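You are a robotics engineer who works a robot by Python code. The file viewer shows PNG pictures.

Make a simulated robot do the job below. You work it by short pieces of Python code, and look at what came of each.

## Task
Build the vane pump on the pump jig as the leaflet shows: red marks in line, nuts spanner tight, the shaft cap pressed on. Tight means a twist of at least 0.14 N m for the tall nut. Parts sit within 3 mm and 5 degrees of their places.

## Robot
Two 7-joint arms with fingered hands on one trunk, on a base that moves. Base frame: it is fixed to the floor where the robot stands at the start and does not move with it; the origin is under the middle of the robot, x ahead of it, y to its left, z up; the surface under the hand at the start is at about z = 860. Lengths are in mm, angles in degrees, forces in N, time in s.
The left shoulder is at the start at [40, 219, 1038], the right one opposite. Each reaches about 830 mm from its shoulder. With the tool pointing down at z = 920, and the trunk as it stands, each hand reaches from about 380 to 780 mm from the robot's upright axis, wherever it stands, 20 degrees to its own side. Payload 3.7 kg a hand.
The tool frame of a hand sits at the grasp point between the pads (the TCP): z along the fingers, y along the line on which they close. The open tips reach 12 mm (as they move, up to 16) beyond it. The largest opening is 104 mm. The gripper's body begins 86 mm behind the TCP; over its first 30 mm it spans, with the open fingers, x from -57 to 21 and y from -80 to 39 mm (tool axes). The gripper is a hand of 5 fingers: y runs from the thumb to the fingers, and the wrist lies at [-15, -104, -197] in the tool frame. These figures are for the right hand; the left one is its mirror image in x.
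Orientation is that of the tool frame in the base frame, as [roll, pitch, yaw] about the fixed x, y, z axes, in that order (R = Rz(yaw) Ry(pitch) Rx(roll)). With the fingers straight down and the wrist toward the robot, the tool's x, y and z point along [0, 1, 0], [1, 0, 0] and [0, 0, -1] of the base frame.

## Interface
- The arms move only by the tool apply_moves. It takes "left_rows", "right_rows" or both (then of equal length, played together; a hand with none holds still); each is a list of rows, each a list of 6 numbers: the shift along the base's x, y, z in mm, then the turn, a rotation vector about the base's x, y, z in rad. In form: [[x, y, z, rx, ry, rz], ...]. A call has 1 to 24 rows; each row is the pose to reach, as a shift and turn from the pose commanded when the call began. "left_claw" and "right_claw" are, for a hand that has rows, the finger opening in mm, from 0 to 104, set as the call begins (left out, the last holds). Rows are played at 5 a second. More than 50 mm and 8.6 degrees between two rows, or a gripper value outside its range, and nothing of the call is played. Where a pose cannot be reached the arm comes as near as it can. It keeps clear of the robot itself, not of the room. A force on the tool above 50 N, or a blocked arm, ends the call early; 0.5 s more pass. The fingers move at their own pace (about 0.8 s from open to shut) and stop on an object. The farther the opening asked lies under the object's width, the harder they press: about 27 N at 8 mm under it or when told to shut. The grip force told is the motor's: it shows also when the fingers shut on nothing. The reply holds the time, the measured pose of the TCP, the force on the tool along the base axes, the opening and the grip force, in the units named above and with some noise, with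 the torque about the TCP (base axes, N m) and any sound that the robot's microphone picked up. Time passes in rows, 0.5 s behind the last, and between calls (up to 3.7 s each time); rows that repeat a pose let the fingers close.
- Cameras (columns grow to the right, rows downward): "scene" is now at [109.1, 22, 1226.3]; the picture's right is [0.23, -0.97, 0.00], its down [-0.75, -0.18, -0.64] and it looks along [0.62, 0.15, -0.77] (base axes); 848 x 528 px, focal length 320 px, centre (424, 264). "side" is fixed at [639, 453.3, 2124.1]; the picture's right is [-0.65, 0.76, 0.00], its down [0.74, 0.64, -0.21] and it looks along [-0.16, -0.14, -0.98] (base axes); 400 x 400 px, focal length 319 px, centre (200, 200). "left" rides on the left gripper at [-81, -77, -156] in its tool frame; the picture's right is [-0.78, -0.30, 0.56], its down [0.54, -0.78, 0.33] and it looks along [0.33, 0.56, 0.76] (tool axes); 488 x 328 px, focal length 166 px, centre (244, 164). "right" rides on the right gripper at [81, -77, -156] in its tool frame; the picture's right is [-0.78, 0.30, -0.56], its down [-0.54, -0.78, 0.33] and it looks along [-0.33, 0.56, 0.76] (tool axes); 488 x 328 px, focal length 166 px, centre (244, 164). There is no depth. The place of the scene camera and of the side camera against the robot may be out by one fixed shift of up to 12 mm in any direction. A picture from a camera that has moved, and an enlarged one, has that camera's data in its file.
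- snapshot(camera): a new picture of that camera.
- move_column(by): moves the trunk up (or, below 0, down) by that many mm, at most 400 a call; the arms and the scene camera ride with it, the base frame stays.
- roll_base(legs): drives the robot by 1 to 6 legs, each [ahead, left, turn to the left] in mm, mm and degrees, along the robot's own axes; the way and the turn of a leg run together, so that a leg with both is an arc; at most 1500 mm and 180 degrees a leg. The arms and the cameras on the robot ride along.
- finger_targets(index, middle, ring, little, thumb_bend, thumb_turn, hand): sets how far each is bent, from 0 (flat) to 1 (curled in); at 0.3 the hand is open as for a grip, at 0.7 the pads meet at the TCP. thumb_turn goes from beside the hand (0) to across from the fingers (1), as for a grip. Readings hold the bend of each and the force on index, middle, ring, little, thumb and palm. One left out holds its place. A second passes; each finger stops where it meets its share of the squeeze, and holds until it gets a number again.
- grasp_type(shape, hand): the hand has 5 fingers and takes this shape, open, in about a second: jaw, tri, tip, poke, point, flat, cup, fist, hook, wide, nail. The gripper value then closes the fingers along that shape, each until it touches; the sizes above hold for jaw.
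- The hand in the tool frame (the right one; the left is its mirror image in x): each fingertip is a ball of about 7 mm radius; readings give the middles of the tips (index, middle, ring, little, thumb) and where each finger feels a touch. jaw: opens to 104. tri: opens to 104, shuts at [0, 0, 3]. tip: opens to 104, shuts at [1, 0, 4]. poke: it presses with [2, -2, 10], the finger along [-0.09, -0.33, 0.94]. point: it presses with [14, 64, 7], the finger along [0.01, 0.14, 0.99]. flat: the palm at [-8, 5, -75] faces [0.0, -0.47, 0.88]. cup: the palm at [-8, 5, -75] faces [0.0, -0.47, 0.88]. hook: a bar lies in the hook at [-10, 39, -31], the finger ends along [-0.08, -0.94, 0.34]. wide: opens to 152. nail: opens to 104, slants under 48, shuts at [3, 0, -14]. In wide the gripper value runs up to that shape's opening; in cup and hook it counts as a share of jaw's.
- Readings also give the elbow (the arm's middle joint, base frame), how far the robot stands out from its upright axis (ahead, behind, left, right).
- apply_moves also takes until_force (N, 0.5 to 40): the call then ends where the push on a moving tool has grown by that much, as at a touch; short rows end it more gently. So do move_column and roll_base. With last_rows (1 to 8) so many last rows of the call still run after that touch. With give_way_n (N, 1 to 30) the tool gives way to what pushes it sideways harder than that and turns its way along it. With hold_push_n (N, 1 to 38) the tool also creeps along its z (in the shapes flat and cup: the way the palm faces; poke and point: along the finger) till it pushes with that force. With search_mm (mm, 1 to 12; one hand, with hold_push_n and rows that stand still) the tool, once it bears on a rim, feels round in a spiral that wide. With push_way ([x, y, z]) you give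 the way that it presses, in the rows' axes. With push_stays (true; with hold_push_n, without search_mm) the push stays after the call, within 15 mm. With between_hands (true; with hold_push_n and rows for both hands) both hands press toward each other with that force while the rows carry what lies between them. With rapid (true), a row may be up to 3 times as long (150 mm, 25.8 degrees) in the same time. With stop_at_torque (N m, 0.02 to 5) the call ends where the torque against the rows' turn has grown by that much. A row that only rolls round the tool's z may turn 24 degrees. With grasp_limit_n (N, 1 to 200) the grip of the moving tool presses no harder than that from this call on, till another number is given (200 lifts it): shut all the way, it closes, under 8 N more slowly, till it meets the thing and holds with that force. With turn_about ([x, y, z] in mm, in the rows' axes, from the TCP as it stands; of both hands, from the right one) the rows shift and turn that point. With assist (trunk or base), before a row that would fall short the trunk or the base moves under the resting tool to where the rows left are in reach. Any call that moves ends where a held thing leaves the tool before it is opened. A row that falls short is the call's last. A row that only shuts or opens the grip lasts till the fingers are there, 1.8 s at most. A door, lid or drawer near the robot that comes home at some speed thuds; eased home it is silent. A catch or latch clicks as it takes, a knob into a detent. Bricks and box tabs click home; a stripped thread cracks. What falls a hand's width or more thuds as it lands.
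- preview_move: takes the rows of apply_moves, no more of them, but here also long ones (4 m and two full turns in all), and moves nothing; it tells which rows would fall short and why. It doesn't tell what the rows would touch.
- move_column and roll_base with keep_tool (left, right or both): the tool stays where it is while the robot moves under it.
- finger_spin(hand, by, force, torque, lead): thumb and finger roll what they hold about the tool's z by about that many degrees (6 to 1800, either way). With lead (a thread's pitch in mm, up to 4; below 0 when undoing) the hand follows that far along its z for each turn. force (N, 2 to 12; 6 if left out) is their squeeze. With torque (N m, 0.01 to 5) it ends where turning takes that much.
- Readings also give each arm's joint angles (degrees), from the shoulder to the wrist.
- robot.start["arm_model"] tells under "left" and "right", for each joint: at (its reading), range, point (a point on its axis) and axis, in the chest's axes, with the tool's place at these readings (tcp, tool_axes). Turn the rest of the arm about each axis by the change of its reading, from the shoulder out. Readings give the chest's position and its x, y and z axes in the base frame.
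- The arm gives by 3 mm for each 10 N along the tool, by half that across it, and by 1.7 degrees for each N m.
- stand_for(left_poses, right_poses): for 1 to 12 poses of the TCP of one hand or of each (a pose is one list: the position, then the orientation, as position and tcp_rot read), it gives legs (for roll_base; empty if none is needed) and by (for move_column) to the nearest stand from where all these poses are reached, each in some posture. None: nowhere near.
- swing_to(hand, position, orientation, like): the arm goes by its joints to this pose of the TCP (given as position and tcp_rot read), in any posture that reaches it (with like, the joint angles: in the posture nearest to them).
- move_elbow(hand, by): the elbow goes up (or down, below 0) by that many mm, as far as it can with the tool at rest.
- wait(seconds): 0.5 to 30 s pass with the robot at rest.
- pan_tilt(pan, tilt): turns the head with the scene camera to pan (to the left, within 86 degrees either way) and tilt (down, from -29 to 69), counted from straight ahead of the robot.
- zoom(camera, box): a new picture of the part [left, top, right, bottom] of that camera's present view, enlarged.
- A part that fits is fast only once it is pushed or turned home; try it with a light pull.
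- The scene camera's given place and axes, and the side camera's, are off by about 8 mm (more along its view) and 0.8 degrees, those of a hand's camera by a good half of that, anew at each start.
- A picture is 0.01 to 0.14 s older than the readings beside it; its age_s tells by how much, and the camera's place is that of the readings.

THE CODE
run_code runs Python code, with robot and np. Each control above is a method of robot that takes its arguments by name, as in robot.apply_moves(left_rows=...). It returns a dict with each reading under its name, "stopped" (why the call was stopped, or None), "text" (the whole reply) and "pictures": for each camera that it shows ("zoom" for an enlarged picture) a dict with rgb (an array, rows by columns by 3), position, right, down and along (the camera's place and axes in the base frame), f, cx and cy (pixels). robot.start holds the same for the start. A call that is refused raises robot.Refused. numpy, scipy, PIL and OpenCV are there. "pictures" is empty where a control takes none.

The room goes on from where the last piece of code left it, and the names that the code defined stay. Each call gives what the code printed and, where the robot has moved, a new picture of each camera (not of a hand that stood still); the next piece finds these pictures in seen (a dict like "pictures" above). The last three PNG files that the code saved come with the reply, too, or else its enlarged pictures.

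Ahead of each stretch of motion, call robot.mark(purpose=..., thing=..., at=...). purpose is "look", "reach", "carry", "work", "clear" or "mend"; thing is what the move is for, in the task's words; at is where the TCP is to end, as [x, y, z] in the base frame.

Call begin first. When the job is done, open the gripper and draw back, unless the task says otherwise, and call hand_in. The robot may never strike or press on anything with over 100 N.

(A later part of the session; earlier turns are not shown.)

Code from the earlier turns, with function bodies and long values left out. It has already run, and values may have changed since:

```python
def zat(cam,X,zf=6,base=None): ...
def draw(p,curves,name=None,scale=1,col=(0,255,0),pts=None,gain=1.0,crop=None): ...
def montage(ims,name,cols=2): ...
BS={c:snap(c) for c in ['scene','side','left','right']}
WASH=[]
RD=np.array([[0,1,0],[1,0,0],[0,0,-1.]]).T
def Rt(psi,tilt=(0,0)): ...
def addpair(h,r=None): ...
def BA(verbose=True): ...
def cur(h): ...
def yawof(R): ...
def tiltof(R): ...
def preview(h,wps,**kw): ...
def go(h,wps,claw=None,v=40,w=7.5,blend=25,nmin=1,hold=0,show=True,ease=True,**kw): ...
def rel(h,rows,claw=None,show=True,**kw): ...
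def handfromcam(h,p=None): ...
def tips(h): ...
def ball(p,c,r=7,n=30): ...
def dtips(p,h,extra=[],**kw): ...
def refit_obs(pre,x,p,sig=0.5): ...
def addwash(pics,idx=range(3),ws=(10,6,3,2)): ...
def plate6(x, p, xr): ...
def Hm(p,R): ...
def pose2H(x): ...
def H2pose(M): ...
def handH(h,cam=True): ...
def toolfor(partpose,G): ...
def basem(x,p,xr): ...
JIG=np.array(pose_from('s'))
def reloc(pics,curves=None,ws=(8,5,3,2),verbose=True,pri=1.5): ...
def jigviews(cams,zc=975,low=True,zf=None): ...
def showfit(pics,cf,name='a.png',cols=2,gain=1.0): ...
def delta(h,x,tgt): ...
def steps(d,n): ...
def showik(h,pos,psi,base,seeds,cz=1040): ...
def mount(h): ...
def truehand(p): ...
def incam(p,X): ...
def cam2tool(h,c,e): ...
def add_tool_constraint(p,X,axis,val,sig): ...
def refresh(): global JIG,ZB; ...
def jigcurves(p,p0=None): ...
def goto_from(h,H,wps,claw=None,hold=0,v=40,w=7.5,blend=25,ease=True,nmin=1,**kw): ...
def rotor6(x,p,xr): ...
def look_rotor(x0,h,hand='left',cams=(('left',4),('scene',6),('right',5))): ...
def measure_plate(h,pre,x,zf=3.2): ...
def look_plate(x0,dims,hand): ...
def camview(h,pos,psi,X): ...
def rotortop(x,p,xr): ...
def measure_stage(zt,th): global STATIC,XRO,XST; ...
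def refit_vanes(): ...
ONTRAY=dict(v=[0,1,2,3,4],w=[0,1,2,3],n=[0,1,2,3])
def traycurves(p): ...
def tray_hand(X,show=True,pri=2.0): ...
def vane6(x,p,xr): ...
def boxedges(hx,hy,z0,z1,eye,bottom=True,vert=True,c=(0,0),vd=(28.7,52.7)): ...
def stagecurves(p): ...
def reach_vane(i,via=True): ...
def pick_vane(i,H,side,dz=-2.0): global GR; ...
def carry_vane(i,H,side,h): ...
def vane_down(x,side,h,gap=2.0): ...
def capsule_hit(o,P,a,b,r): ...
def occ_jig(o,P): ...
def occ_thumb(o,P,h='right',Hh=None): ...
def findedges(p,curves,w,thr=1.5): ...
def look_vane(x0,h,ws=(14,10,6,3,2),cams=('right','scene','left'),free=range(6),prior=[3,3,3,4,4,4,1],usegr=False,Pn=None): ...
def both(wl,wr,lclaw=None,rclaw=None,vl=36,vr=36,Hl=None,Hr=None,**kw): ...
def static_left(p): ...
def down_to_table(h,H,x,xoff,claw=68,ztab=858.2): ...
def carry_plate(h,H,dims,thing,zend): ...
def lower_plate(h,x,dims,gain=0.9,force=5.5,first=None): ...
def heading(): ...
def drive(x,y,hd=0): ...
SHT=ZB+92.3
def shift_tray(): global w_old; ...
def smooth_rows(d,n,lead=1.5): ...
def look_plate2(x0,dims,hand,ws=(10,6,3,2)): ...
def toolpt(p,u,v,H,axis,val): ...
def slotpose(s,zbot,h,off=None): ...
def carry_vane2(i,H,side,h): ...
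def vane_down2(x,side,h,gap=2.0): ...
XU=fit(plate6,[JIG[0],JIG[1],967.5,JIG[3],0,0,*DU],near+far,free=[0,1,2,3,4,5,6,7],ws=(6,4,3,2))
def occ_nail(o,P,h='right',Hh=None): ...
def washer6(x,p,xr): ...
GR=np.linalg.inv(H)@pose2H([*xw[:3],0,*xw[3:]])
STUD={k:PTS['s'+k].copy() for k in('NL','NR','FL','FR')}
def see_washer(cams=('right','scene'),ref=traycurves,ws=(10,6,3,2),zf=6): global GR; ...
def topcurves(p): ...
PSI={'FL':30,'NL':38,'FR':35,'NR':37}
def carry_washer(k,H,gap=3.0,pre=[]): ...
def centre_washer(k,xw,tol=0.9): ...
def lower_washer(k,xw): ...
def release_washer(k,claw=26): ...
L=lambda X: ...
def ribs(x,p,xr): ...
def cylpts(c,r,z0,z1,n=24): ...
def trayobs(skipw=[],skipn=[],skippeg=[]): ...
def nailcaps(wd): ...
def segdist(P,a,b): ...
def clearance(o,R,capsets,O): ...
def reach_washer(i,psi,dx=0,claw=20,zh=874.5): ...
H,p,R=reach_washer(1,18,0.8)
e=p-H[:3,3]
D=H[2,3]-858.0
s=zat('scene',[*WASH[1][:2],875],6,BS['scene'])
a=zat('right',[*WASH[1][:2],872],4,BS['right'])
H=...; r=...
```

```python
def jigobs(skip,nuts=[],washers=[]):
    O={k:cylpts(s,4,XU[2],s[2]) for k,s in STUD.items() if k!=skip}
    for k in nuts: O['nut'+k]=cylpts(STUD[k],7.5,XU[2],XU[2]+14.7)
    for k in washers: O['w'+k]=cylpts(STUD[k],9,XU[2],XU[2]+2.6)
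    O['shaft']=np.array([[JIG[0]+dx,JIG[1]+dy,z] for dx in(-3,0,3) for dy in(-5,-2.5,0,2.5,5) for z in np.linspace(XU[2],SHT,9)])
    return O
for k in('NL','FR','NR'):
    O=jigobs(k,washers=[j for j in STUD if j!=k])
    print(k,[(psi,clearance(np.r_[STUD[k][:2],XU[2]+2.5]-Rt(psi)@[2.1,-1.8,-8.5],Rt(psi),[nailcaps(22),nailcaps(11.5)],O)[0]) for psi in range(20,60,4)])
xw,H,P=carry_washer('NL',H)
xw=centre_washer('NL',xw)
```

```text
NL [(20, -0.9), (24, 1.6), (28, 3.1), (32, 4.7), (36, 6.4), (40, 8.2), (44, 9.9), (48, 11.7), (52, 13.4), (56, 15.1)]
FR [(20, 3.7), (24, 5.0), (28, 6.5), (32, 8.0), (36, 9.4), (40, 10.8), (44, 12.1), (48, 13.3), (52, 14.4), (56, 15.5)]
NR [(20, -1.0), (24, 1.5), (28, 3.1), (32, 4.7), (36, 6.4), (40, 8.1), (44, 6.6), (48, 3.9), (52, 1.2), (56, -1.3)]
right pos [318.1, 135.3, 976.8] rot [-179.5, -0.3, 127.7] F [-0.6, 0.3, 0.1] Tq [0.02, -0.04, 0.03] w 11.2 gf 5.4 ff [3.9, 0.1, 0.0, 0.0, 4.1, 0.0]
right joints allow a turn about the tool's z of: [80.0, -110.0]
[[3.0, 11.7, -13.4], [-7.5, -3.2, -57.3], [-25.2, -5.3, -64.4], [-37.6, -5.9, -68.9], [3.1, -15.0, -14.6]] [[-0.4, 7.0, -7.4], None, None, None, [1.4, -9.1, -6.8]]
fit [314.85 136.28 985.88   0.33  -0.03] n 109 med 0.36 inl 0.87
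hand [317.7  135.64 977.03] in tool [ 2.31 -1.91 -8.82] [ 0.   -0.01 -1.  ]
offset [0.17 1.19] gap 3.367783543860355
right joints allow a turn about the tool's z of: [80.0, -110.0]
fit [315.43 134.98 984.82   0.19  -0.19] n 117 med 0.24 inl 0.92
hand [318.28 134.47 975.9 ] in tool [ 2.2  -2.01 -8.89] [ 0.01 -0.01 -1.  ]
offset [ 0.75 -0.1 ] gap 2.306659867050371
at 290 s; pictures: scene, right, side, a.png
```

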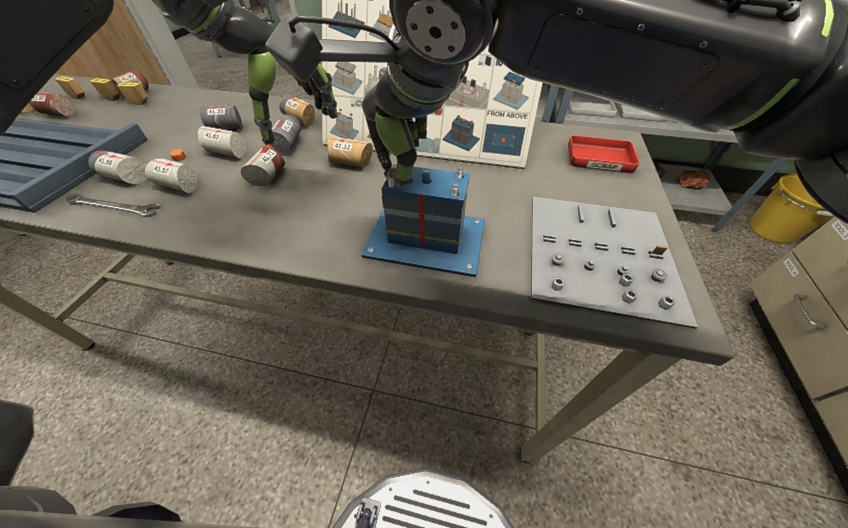

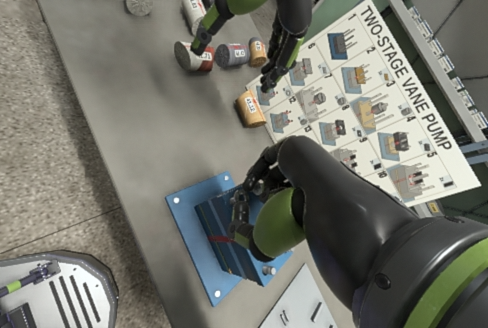

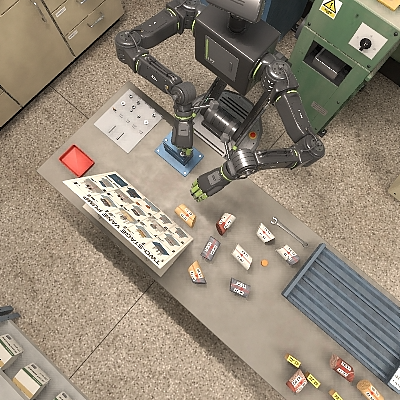

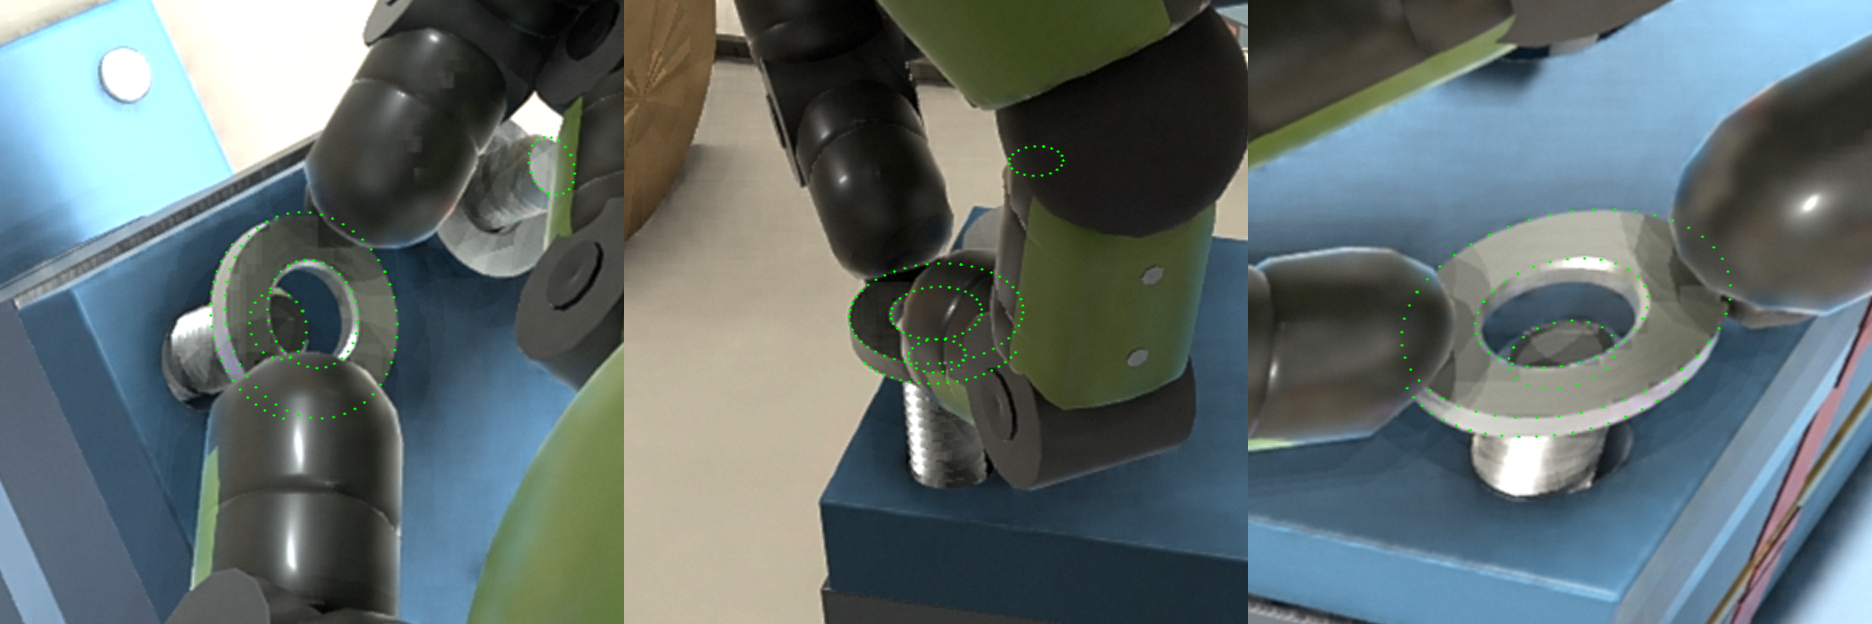

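```python
xw=lower_washer('NL',xw)
if xw[2]-2.4-XU[2]<7: release_washer('NL',claw=22)
```

```text
right pos [318.6, 133.1, 961.4] rot [-179.5, -0.3, 127.7] F [0.2, 1.0, 1.1] Tq [0.02, 0.01, 0.0] w 11.2 gf 4.8 ff [5.2, 0.0, 0.0, 0.0, 4.7, 0.0]
STOPPED: stopped in row 10 (right hand): the force on the tool changed by as much as was asked; the commanded pose now lies on the row's line, as far along as the tool got
right joints allow a turn about the tool's z of: [80.0, -110.0] | stopped in row 10 (right hand): the force on the tool changed by as much as was asked; the commanded pose now lies on the row's line, as far along as the tool got
[[3.0, 11.7, -13.4], [-7.5, -3.2, -57.3], [-25.2, -5.3, -64.4], [-37.6, -5.9, -68.9], [3.1, -15.0, -14.6]] [[1.0, 7.6, -7.0], None, None, None, [0.8, -8.9, -7.9]]
fit [314.87 134.36 970.09  -0.41  -0.07] n 80 med 0.19 inl 0.95
hand [317.62 133.85 961.27] in tool [ 2.14 -1.93 -8.79] [ 0.01 -0.   -1.  ]
offset [ 0.18 -0.72] over cover 0.3244583081449264
right pos [317.7, 134.6, 987.4] rot [-179.5, -0.3, 127.7] F [-0.2, 0.6, 0.1] Tq [0.0, -0.02, 0.02] w 21.9 gf 0.0 ff [0.0, 0.0, 0.0, 0.0, 0.1, 0.0]
right joints allow a turn about the tool's z of: [80.0, -100.0]
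[[3.7, 18.2, -14.4], [-7.1, -3.6, -46.2], [-23.9, -7.1, -55.9], [-36.9, -6.8, -64.2], [2.0, -20.1, -15.0]]
fit [314.73 134.41 970.08  -0.13  -0.29] n 122 med 0.11 inl 0.97
rests [ 0.04 -0.67  0.31] [-0.13 -0.29]
at 294 s; pictures: scene, right, side, a.png
```

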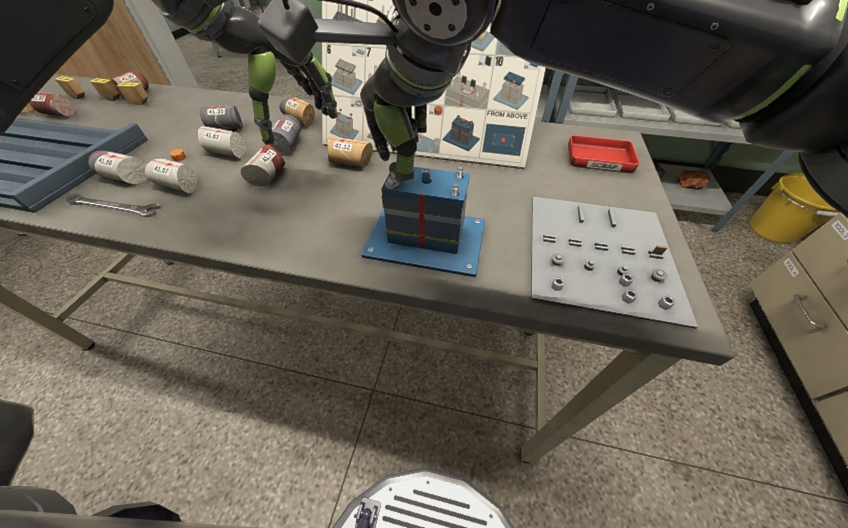

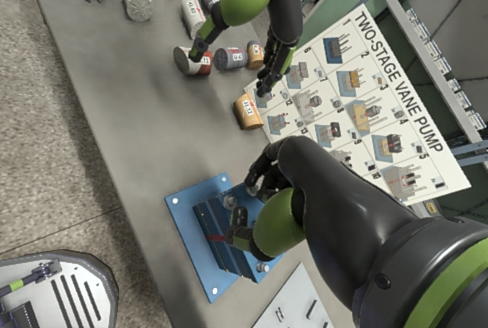

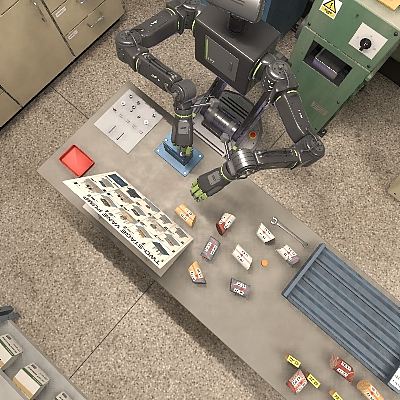

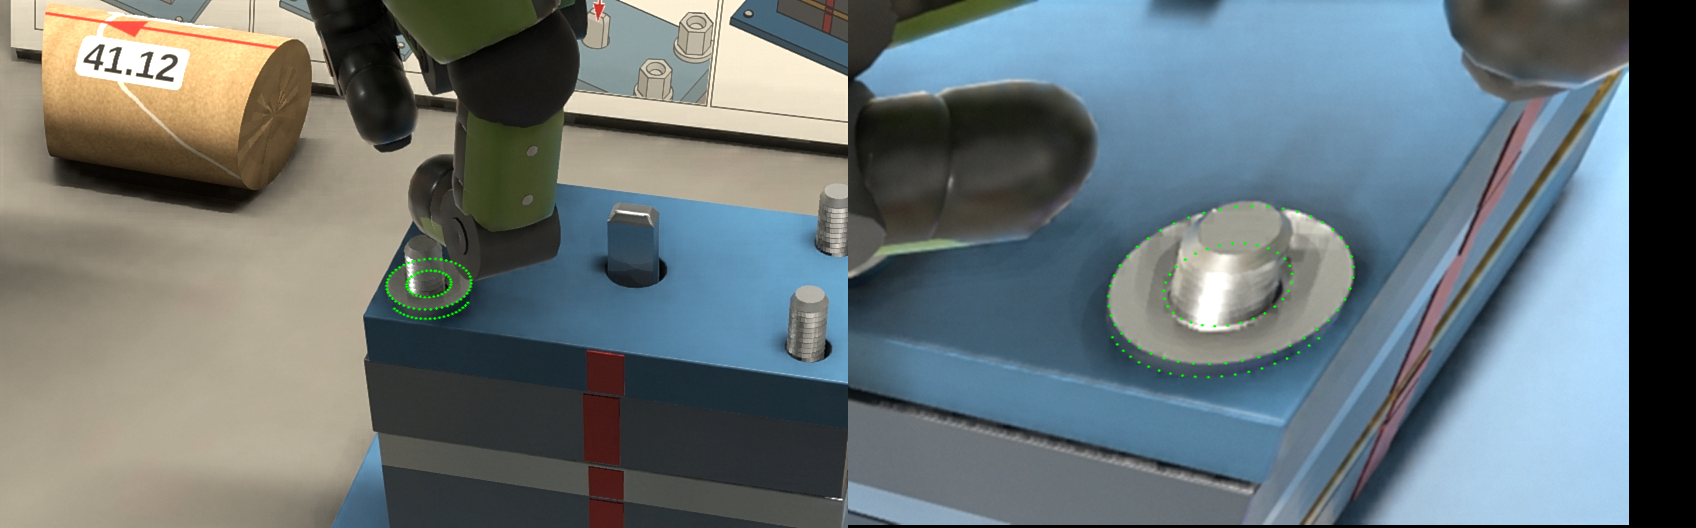

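```python
def to_peg_washer(i,psi):
    H,p,R=reach_washer(i,psi,0,claw=22,zh=880)
    p=p+[0,0,-0.3];e=p-H[:3,3]
    r=rel('right',[[e[0],e[1],e[2]*f] for f in(0.3,0.7,0.92,1,1)],until_force=2.5,show=False)
    for it in range(3):
        H,a=tray_hand(WASH[i][:3],False);e=p-H[:3,3];print('err',-e)
        if abs(e[2])<0.5 and np.linalg.norm(e[:2])<1.1: break
        r=rel('right',[np.where(np.abs(e)>0.4,e*0.9,0)]*2,show=False)
    s=zat('scene',WASH[i][:3],6,BS['scene'])
    montage([draw(s,[],scale=2,gain=1.7,crop=(224,100,624,428)),draw(a,traycurves(a),scale=2,gain=1.7)],'a.png')
    return H
H=to_peg_washer(0,42)
```

```text
right pos [324.8, -102.9, 879.4] rot [179.8, -0.1, 131.9] F [-0.5, -0.5, 0.0] Tq [0.01, 0.01, -0.03] w 21.8 gf 0.2 ff [0.0, 0.0, 0.0, 0.0, 0.0, 0.0]
right joints allow a turn about the tool's z of: [170.0, -190.0]
[[3.7, 18.2, -14.4], [-7.1, -3.6, -46.2], [-23.9, -7.1, -55.9], [-36.0, -8.0, -61.2], [3.5, -18.5, -15.2]]
reloc right [-1.79  0.36  0.29  0.08 -0.   -0.07] n 422 med 0.16 inl 0.91
hand [ 323.66 -102.86  879.31] 41.91 [ 0.26 -0.1 ] read [324.8, -102.9, 879.4]
err [-2.49 -1.71 -0.69]
right joints allow a turn about the tool's z of: [170.0, -190.0]
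reloc right [-0.81 -0.2  -0.13  0.25 -0.02 -0.1 ] n 357 med 0.21 inl 0.91
hand [ 326.85 -101.14  867.56] 42.0 [ 0.47 -0.17] read [327.4, -101.0, 867.5]
err [0.7  0.01 1.35]
right joints allow a turn about the tool's z of: [170.0, -190.0]
reloc right [-0.84  0.12 -0.13  0.19 -0.02 -0.03] n 370 med 0.21 inl 0.9
hand [ 326.95 -101.61  866.31] 42.02 [ 0.35 -0.09] read [327.7, -101.7, 866.2]
err [ 0.81 -0.46  0.1 ]
at 299 s; pictures: scene, right, side, a.png
```

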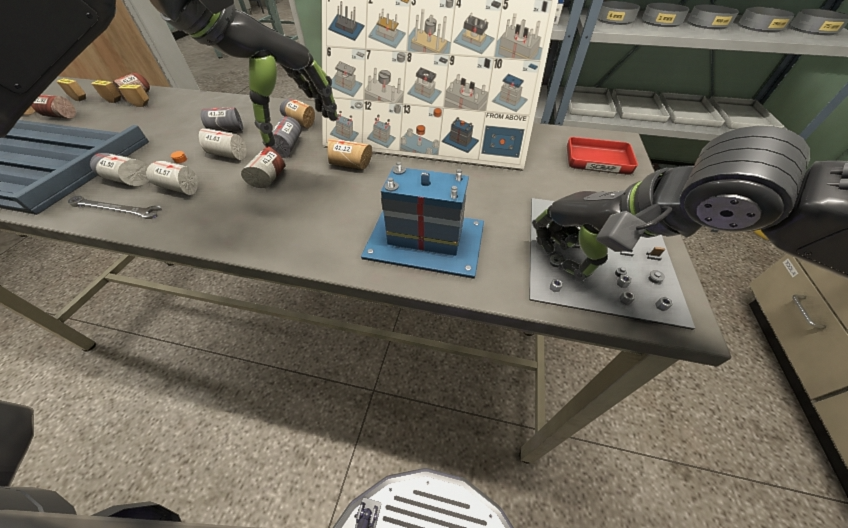

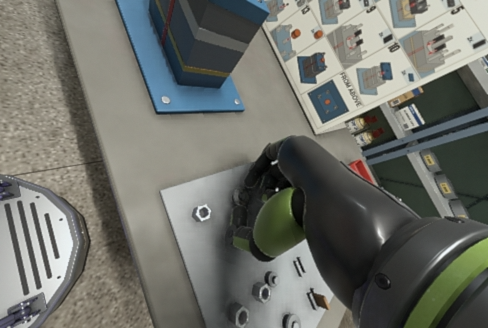

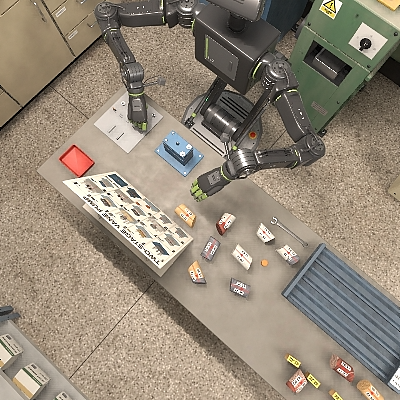

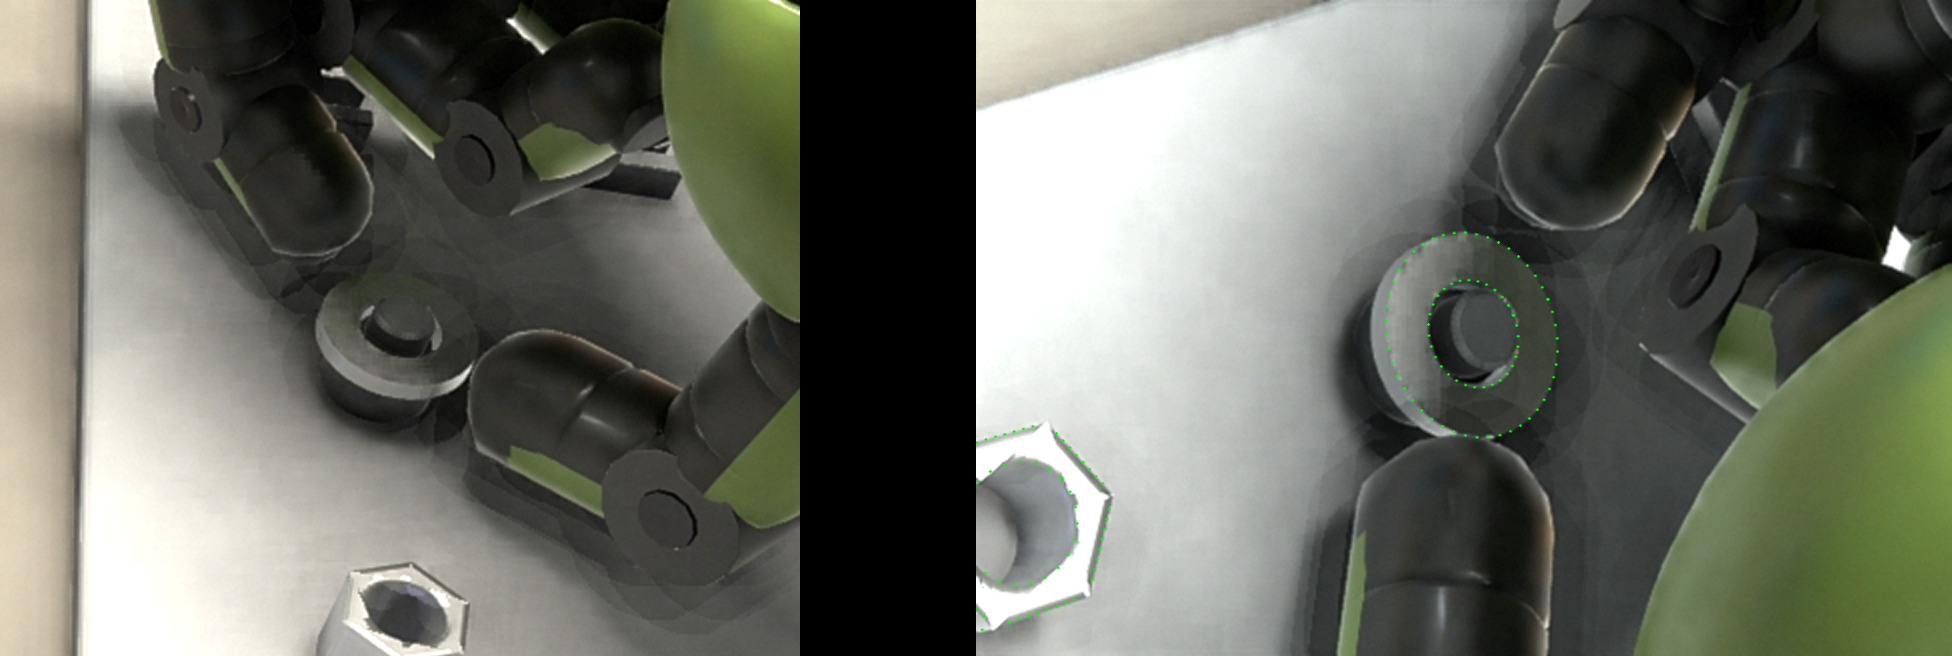

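```python
def take_peg_washer(i,k):
    global GR
    r=rel('right',[[0,0,0]]*3,claw=0,grasp_limit_n=5);print(r['right_fingertips'],r.get('right_touch'))
    ONTRAY['w'].remove(i)
    GR=np.linalg.inv(Hm([0,0,0],RD))@pose2H([-1.8,2.3,8.7,0,0,0])
    if 9<r['right_width']<15:
        robot.mark(purpose='carry',thing='washer',at=[float(STUD[k][0]),float(STUD[k][1]),961.0])
        r=rel('right',[[0,0,z] for z in(3,9,17,25)]);print(r['right_fingertips'],r.get('right_touch'))
    return see_washer()
xw,H,P=take_peg_washer(0,'FR')
```

```text
right pos [326.2, -102.2, 867.0] rot [179.6, -0.1, 131.9] F [0.2, 0.0, 3.2] Tq [0.03, 0.02, 0.01] w 11.0 gf 4.9 ff [6.3, 0.1, 0.0, 0.2, 6.5, 0.0]
right joints allow a turn about the tool's z of: [170.0, -190.0]
[[3.2, 12.4, -13.4], [-8.0, -3.3, -56.7], [-25.0, -5.7, -64.5], [-36.9, -6.9, -69.3], [1.9, -15.0, -14.8]] [[4.1, 8.5, -7.6], None, None, None, [0.7, -8.7, -7.4]]
right pos [326.4, -100.0, 891.4] rot [179.7, -0.1, 131.9] F [0.1, -0.1, 0.5] Tq [0.01, -0.02, -0.02] w 10.8 gf 5.3 ff [5.2, 0.0, 0.0, 0.1, 5.0, 0.0]
right joints allow a turn about the tool's z of: [170.0, -190.0]
[[3.2, 12.4, -13.4], [-8.0, -3.3, -56.7], [-25.0, -5.7, -64.5], [-36.9, -6.9, -69.3], [1.9, -15.0, -14.8]] [[2.7, 8.8, -7.0], None, None, None, [0.5, -10.0, -8.1]]
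fit [323.3  -99.99 898.59  -0.06   0.02] n 110 med 0.29 inl 0.95
hand [ 326.05 -100.97  890.51] in tool [ 2.57 -1.35 -8.08] [ 0.    0.01 -1.  ]
at 302 s; pictures: scene, right, side, a.png
```

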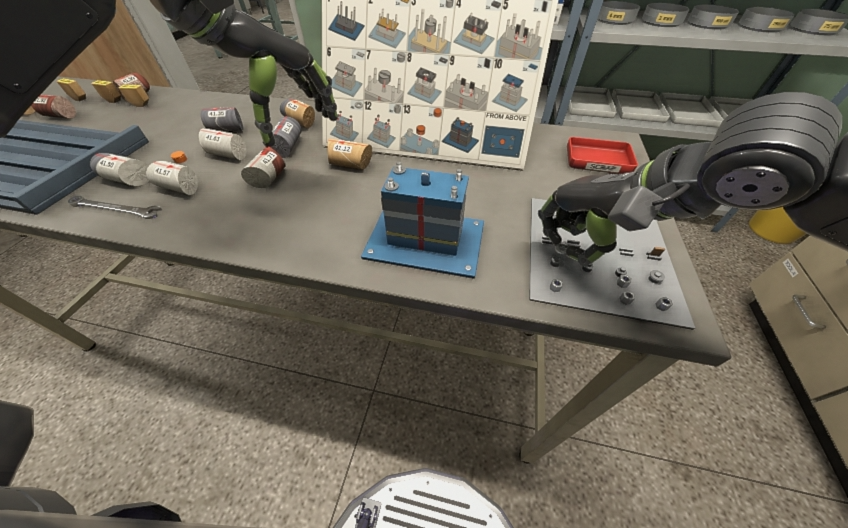

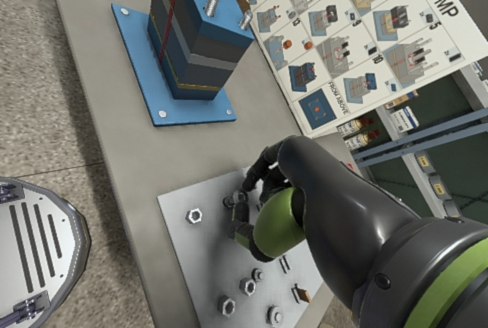

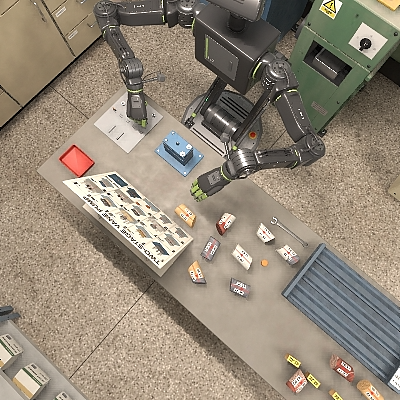

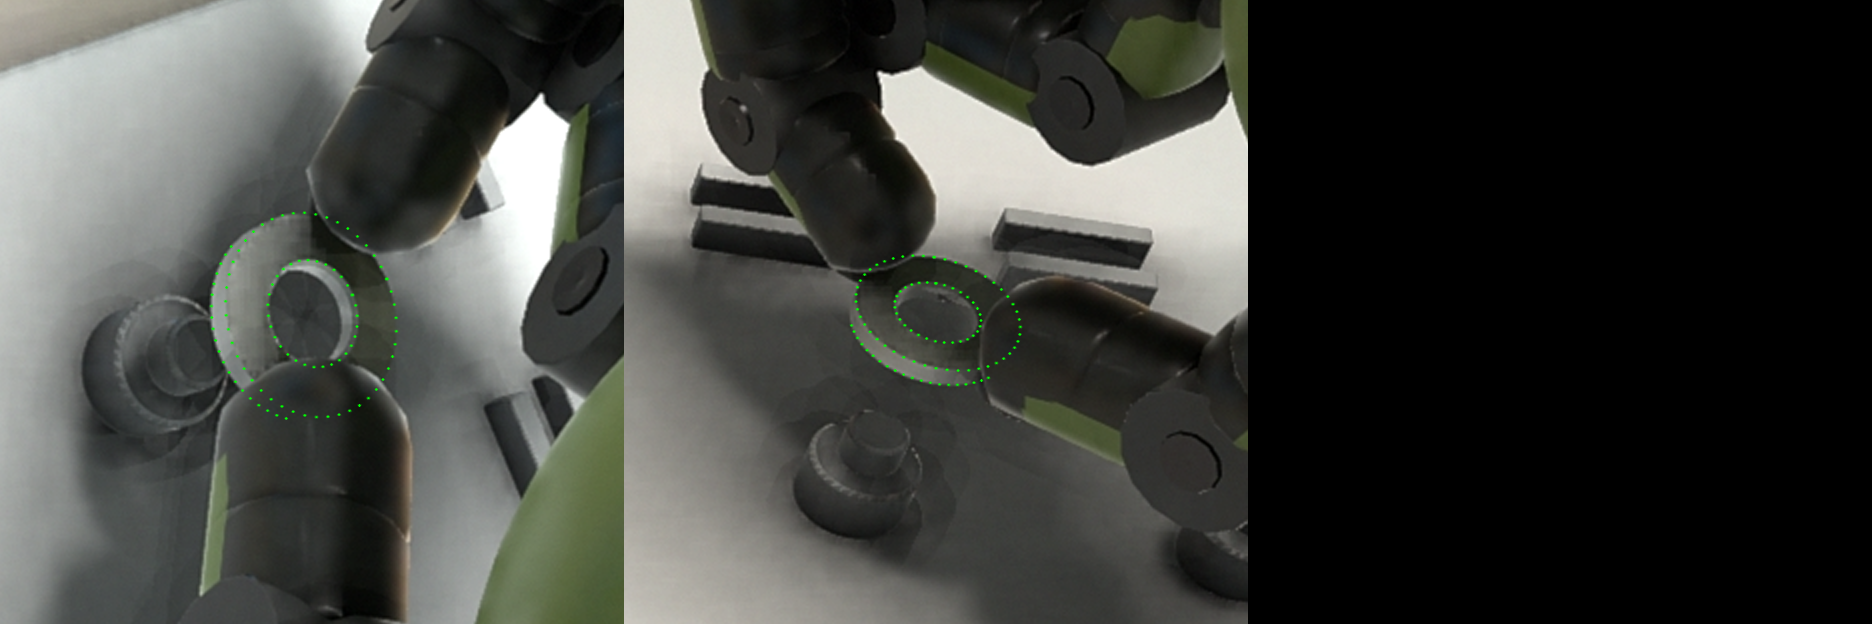

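```python
PSI['FR']=40
def place_washer(k,H):
    xw,H,P=carry_washer(k,H)
    xw=centre_washer(k,xw,tol=1.1)
    if np.linalg.norm(xw[:2]-STUD[k][:2])<1.1 and np.hypot(*xw[3:5])<6:
        xw=lower_washer(k,xw)
        if xw[2]-2.4-XU[2]<7: release_washer(k,claw=22)
    return xw
xw=place_washer('FR',H)
```

```text
right pos [357.0, 51.9, 977.1] rot [-180.0, 0.2, 130.0] F [0.5, 0.3, -0.2] Tq [-0.01, -0.02, -0.02] w 10.8 gf 5.2 ff [5.2, 0.0, 0.0, 0.0, 5.0, 0.1]
right joints allow a turn about the tool's z of: [120.0, -110.0]
[[3.2, 12.4, -13.4], [-8.0, -3.3, -56.7], [-25.0, -5.7, -64.5], [-36.9, -6.9, -69.3], [1.9, -15.0, -14.8]] [[1.8, 8.2, -6.3], None, None, None, [1.3, -8.9, -7.8]]
fit [353.4   54.14 984.6   -1.52  -0.01] n 150 med 0.36 inl 0.93
hand [356.22  53.06 976.41] in tool [ 2.59 -1.47 -8.2 ] [ 0.02  0.02 -1.  ]
offset [0.51 1.01] gap 2.124653651066069
right joints allow a turn about the tool's z of: [120.0, -110.0]
fit [352.82  52.99 983.42  -1.43  -0.16] n 133 med 0.29 inl 0.97
hand [355.63  51.85 975.23] in tool [ 2.65 -1.41 -8.21] [ 0.02  0.02 -1.  ]
offset [-0.07 -0.13] gap 0.943279884881008
right pos [355.5, 52.6, 963.8] rot [179.9, 0.3, 130.0] F [0.3, 0.0, 1.2] Tq [-0.01, 0.03, -0.01] w 10.8 gf 5.1 ff [6.0, 0.0, 0.0, 0.0, 5.4, 0.0]
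right joints allow a turn about the tool's z of: [120.0, -110.0]
[[3.2, 12.4, -13.4], [-8.0, -3.3, -56.7], [-25.0, -5.7, -64.5], [-36.9, -6.9, -69.3], [1.9, -15.0, -14.8]] [[2.5, 8.3, -7.6], None, None, None, [0.8, -9.5, -8.7]]
fit [352.96  53.12 970.25  -0.94  -0.31] n 139 med 0.15 inl 0.96
hand [355.74  52.04 961.99] in tool [ 2.58 -1.42 -8.27] [ 0.01  0.01 -1.  ]
offset [0.07 0.  ] over cover 0.4784228653529681
right pos [356.5, 53.0, 987.7] rot [180.0, 0.3, 130.0] F [-0.4, 0.3, -0.4] Tq [0.0, 0.02, 0.03] w 22.5 gf 0.2 ff [0.0, 0.1, 0.0, 0.1, 0.0, 0.0]
right joints allow a turn about the tool's z of: [120.0, -100.0]
[[2.4, 19.2, -14.8], [-8.2, -4.6, -47.7], [-25.4, -6.5, -56.6], [-36.7, -8.1, -61.8], [1.2, -18.7, -14.8]]
fit [352.48  52.79 970.12   0.22  -0.58] n 147 med 0.19 inl 0.94
rests [-0.42 -0.33  0.35] [ 0.22 -0.58]
at 309 s; pictures: scene, right, side, a.png
```

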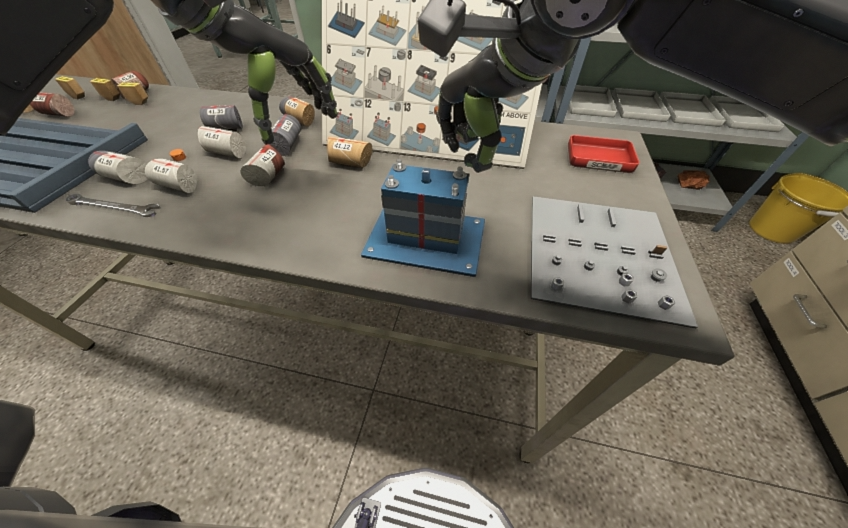

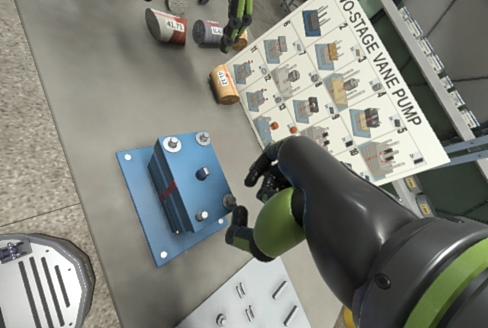

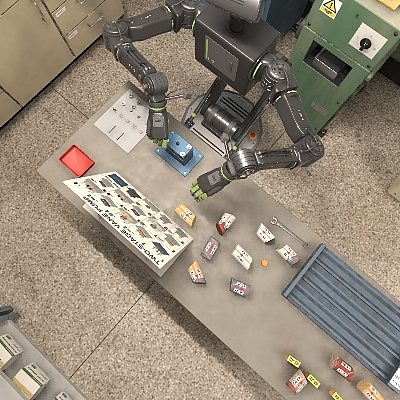

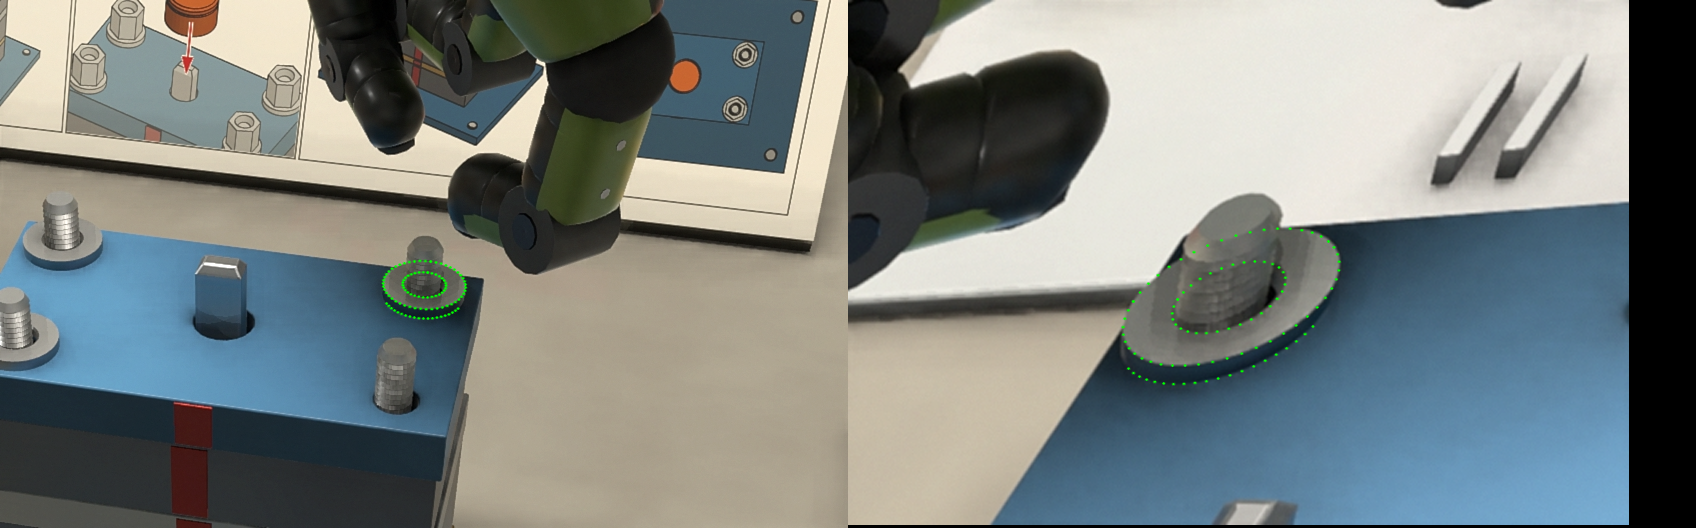

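```python
H=to_peg_washer(3,45)
p=WASH[3][:3]-Rt(45)@[2.2,-0.7,-8.9];e=H[:3,3]-p
if abs(e[2])<0.6 and np.linalg.norm(e[:2])<1.3: xw,H,P=take_peg_washer(3,'NR')
```

```text
right pos [326.2, -236.2, 879.9] rot [-179.7, -0.2, 135.1] F [-0.7, -0.5, 0.1] Tq [0.01, -0.01, 0.0] w 22.6 gf 0.0 ff [0.1, 0.1, 0.1, 0.0, 0.0, 0.1]
right joints allow a turn about the tool's z of: [180.0, -170.0]
[[2.4, 19.2, -14.8], [-7.8, -4.4, -47.9], [-25.4, -6.5, -56.6], [-36.7, -8.1, -61.8], [1.2, -18.7, -14.8]]
reloc right [-0.24 -0.79  0.67  0.    0.    0.09] n 413 med 0.2 inl 0.9
hand [ 326.12 -235.39  880.02] 45.03 [-0.02  0.36] read [326.2, -236.2, 879.9]
err [-0.58 -1.72  0.02]
right joints allow a turn about the tool's z of: [160.0, -170.0]
reloc right [ 1.31 -0.15  0.14  0.11  0.02  0.11] n 392 med 0.22 inl 0.9
hand [ 326.59 -232.68  866.08] 45.06 [0.04 0.34] read [327.4, -232.0, 865.8]
err [-0.12  0.99 -0.06]
right pos [327.9, -231.7, 867.5] rot [-179.7, -0.2, 135.1] F [0.2, 0.7, 1.6] Tq [0.01, -0.01, -0.05] w 10.8 gf 4.9 ff [5.8, 0.0, 0.0, 0.0, 5.2, 0.0]
right joints allow a turn about the tool's z of: [160.0, -170.0]
[[2.9, 11.4, -13.2], [-7.0, -3.4, -57.6], [-25.0, -6.0, -63.1], [-35.7, -7.4, -69.2], [2.8, -15.5, -15.1]] [[0.9, 6.7, -6.6], None, None, None, [-0.2, -10.2, -6.9]]
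right pos [328.4, -232.2, 892.4] rot [-179.7, -0.2, 135.1] F [0.7, -0.4, 0.4] Tq [0.02, 0.0, 0.01] w 10.6 gf 4.8 ff [5.0, 0.0, 0.1, 0.0, 5.0, 0.0]
right joints allow a turn about the tool's z of: [180.0, -170.0]
[[2.9, 11.4, -13.2], [-8.4, -2.4, -57.2], [-25.5, -6.2, -63.9], [-37.4, -6.2, -69.8], [2.8, -15.5, -15.1]] [[1.4, 7.2, -7.7], None, None, None, [-0.4, -9.9, -7.0]]
fit [ 324.06 -231.63  900.24   -1.46    1.12] n 109 med 0.32 inl 0.99
hand [ 326.93 -231.97  891.73] in tool [ 2.3  -1.83 -8.49] [ 0.01  0.03 -1.  ]
at 317 s; pictures: scene, right, side, a.png
```

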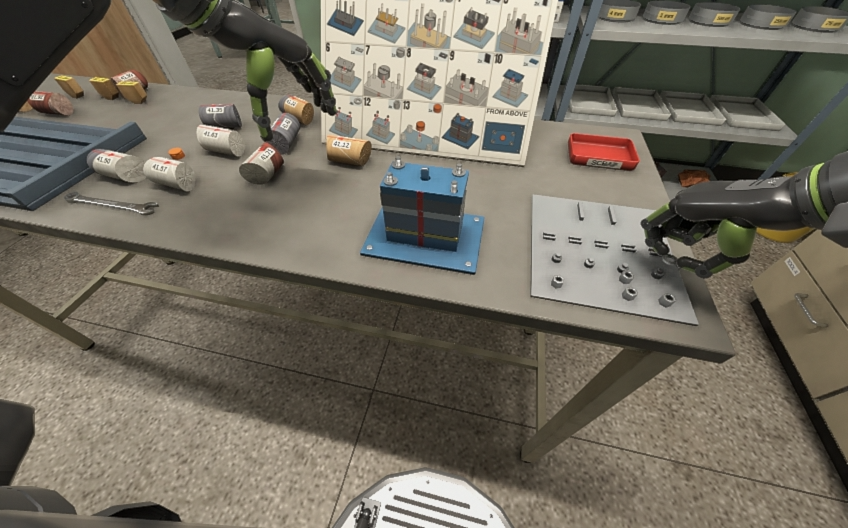

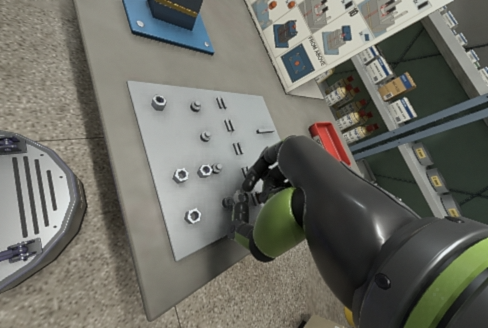

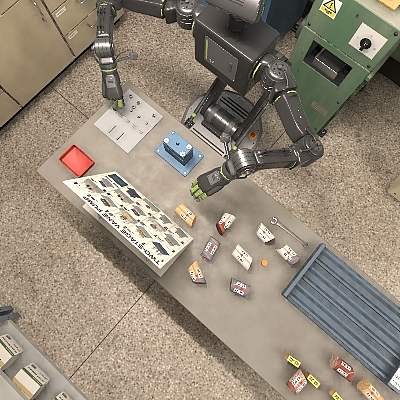

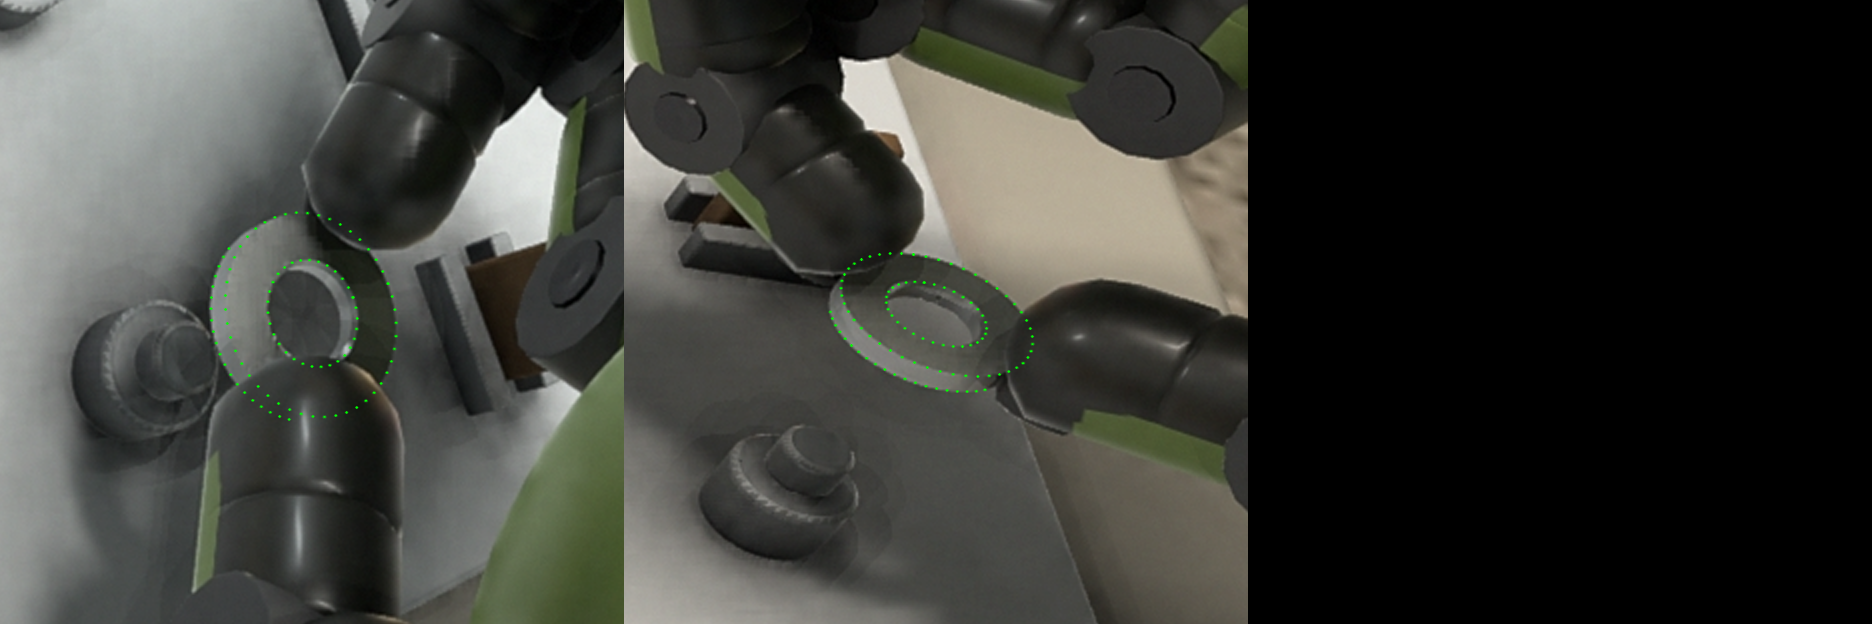

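```python
PSI['NR']=39
xw=place_washer('NR',H)
```

```text
right pos [317.0, 51.3, 978.7] rot [179.6, 0.1, 129.3] F [0.0, 0.3, 0.1] Tq [0.01, 0.03, 0.01] w 10.5 gf 5.3 ff [5.1, 0.0, 0.0, 0.0, 5.0, 0.0]
right joints allow a turn about the tool's z of: [120.0, -120.0]
[[2.9, 11.4, -13.2], [-8.4, -2.4, -57.2], [-25.5, -6.2, -63.9], [-37.4, -6.2, -69.8], [2.8, -15.5, -15.1]] [[1.4, 7.6, -6.2], None, None, None, [0.3, -10.0, -7.2]]
fit [314.57  51.43 985.74  -1.24   0.16] n 133 med 0.34 inl 0.93
hand [317.23  50.88 977.68] in tool [ 2.11 -1.67 -8.06] [ 0.02  0.02 -1.  ]
offset [-0.29 -1.58] gap 3.22572209468035
right joints allow a turn about the tool's z of: [120.0, -120.0]
fit [315.09  52.91 983.38  -1.14   0.09] n 129 med 0.18 inl 0.93
hand [317.8   52.35 975.25] in tool [ 2.14 -1.7  -8.14] [ 0.01  0.02 -1.  ]
offset [ 0.23 -0.1 ] gap 0.8654259821412325
right pos [318.5, 54.0, 970.7] rot [179.6, 0.0, 129.3] F [-0.7, 0.1, 0.0] Tq [0.0, 0.02, 0.02] w 10.5 gf 5.0 ff [5.2, 0.0, 0.0, 0.0, 5.4, 0.0]
STOPPED: stopped in row 6 (right hand): the force on the tool changed by as much as was asked; the commanded pose now lies on the row's line, as far along as the tool got
right joints allow a turn about the tool's z of: [120.0, -120.0] | stopped in row 6 (right hand): the force on the tool changed by as much as was asked; the commanded pose now lies on the row's line, as far along as the tool got
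[[2.9, 11.4, -13.2], [-8.4, -2.4, -57.2], [-25.5, -6.2, -63.9], [-37.4, -6.2, -69.8], [2.8, -15.5, -15.1]] [[1.1, 6.5, -7.2], None, None, None, [-0.6, -9.5, -7.1]]
fit [315.51  53.46 978.63  -1.29  -0.46] n 128 med 0.3 inl 0.96
hand [318.36  52.96 970.49] in tool [ 2.2  -1.83 -8.15] [ 0.02  0.01 -1.  ]
offset [0.65 0.45] over cover 8.859882215298398
at 323 s; pictures: scene, right, side, a.png
```

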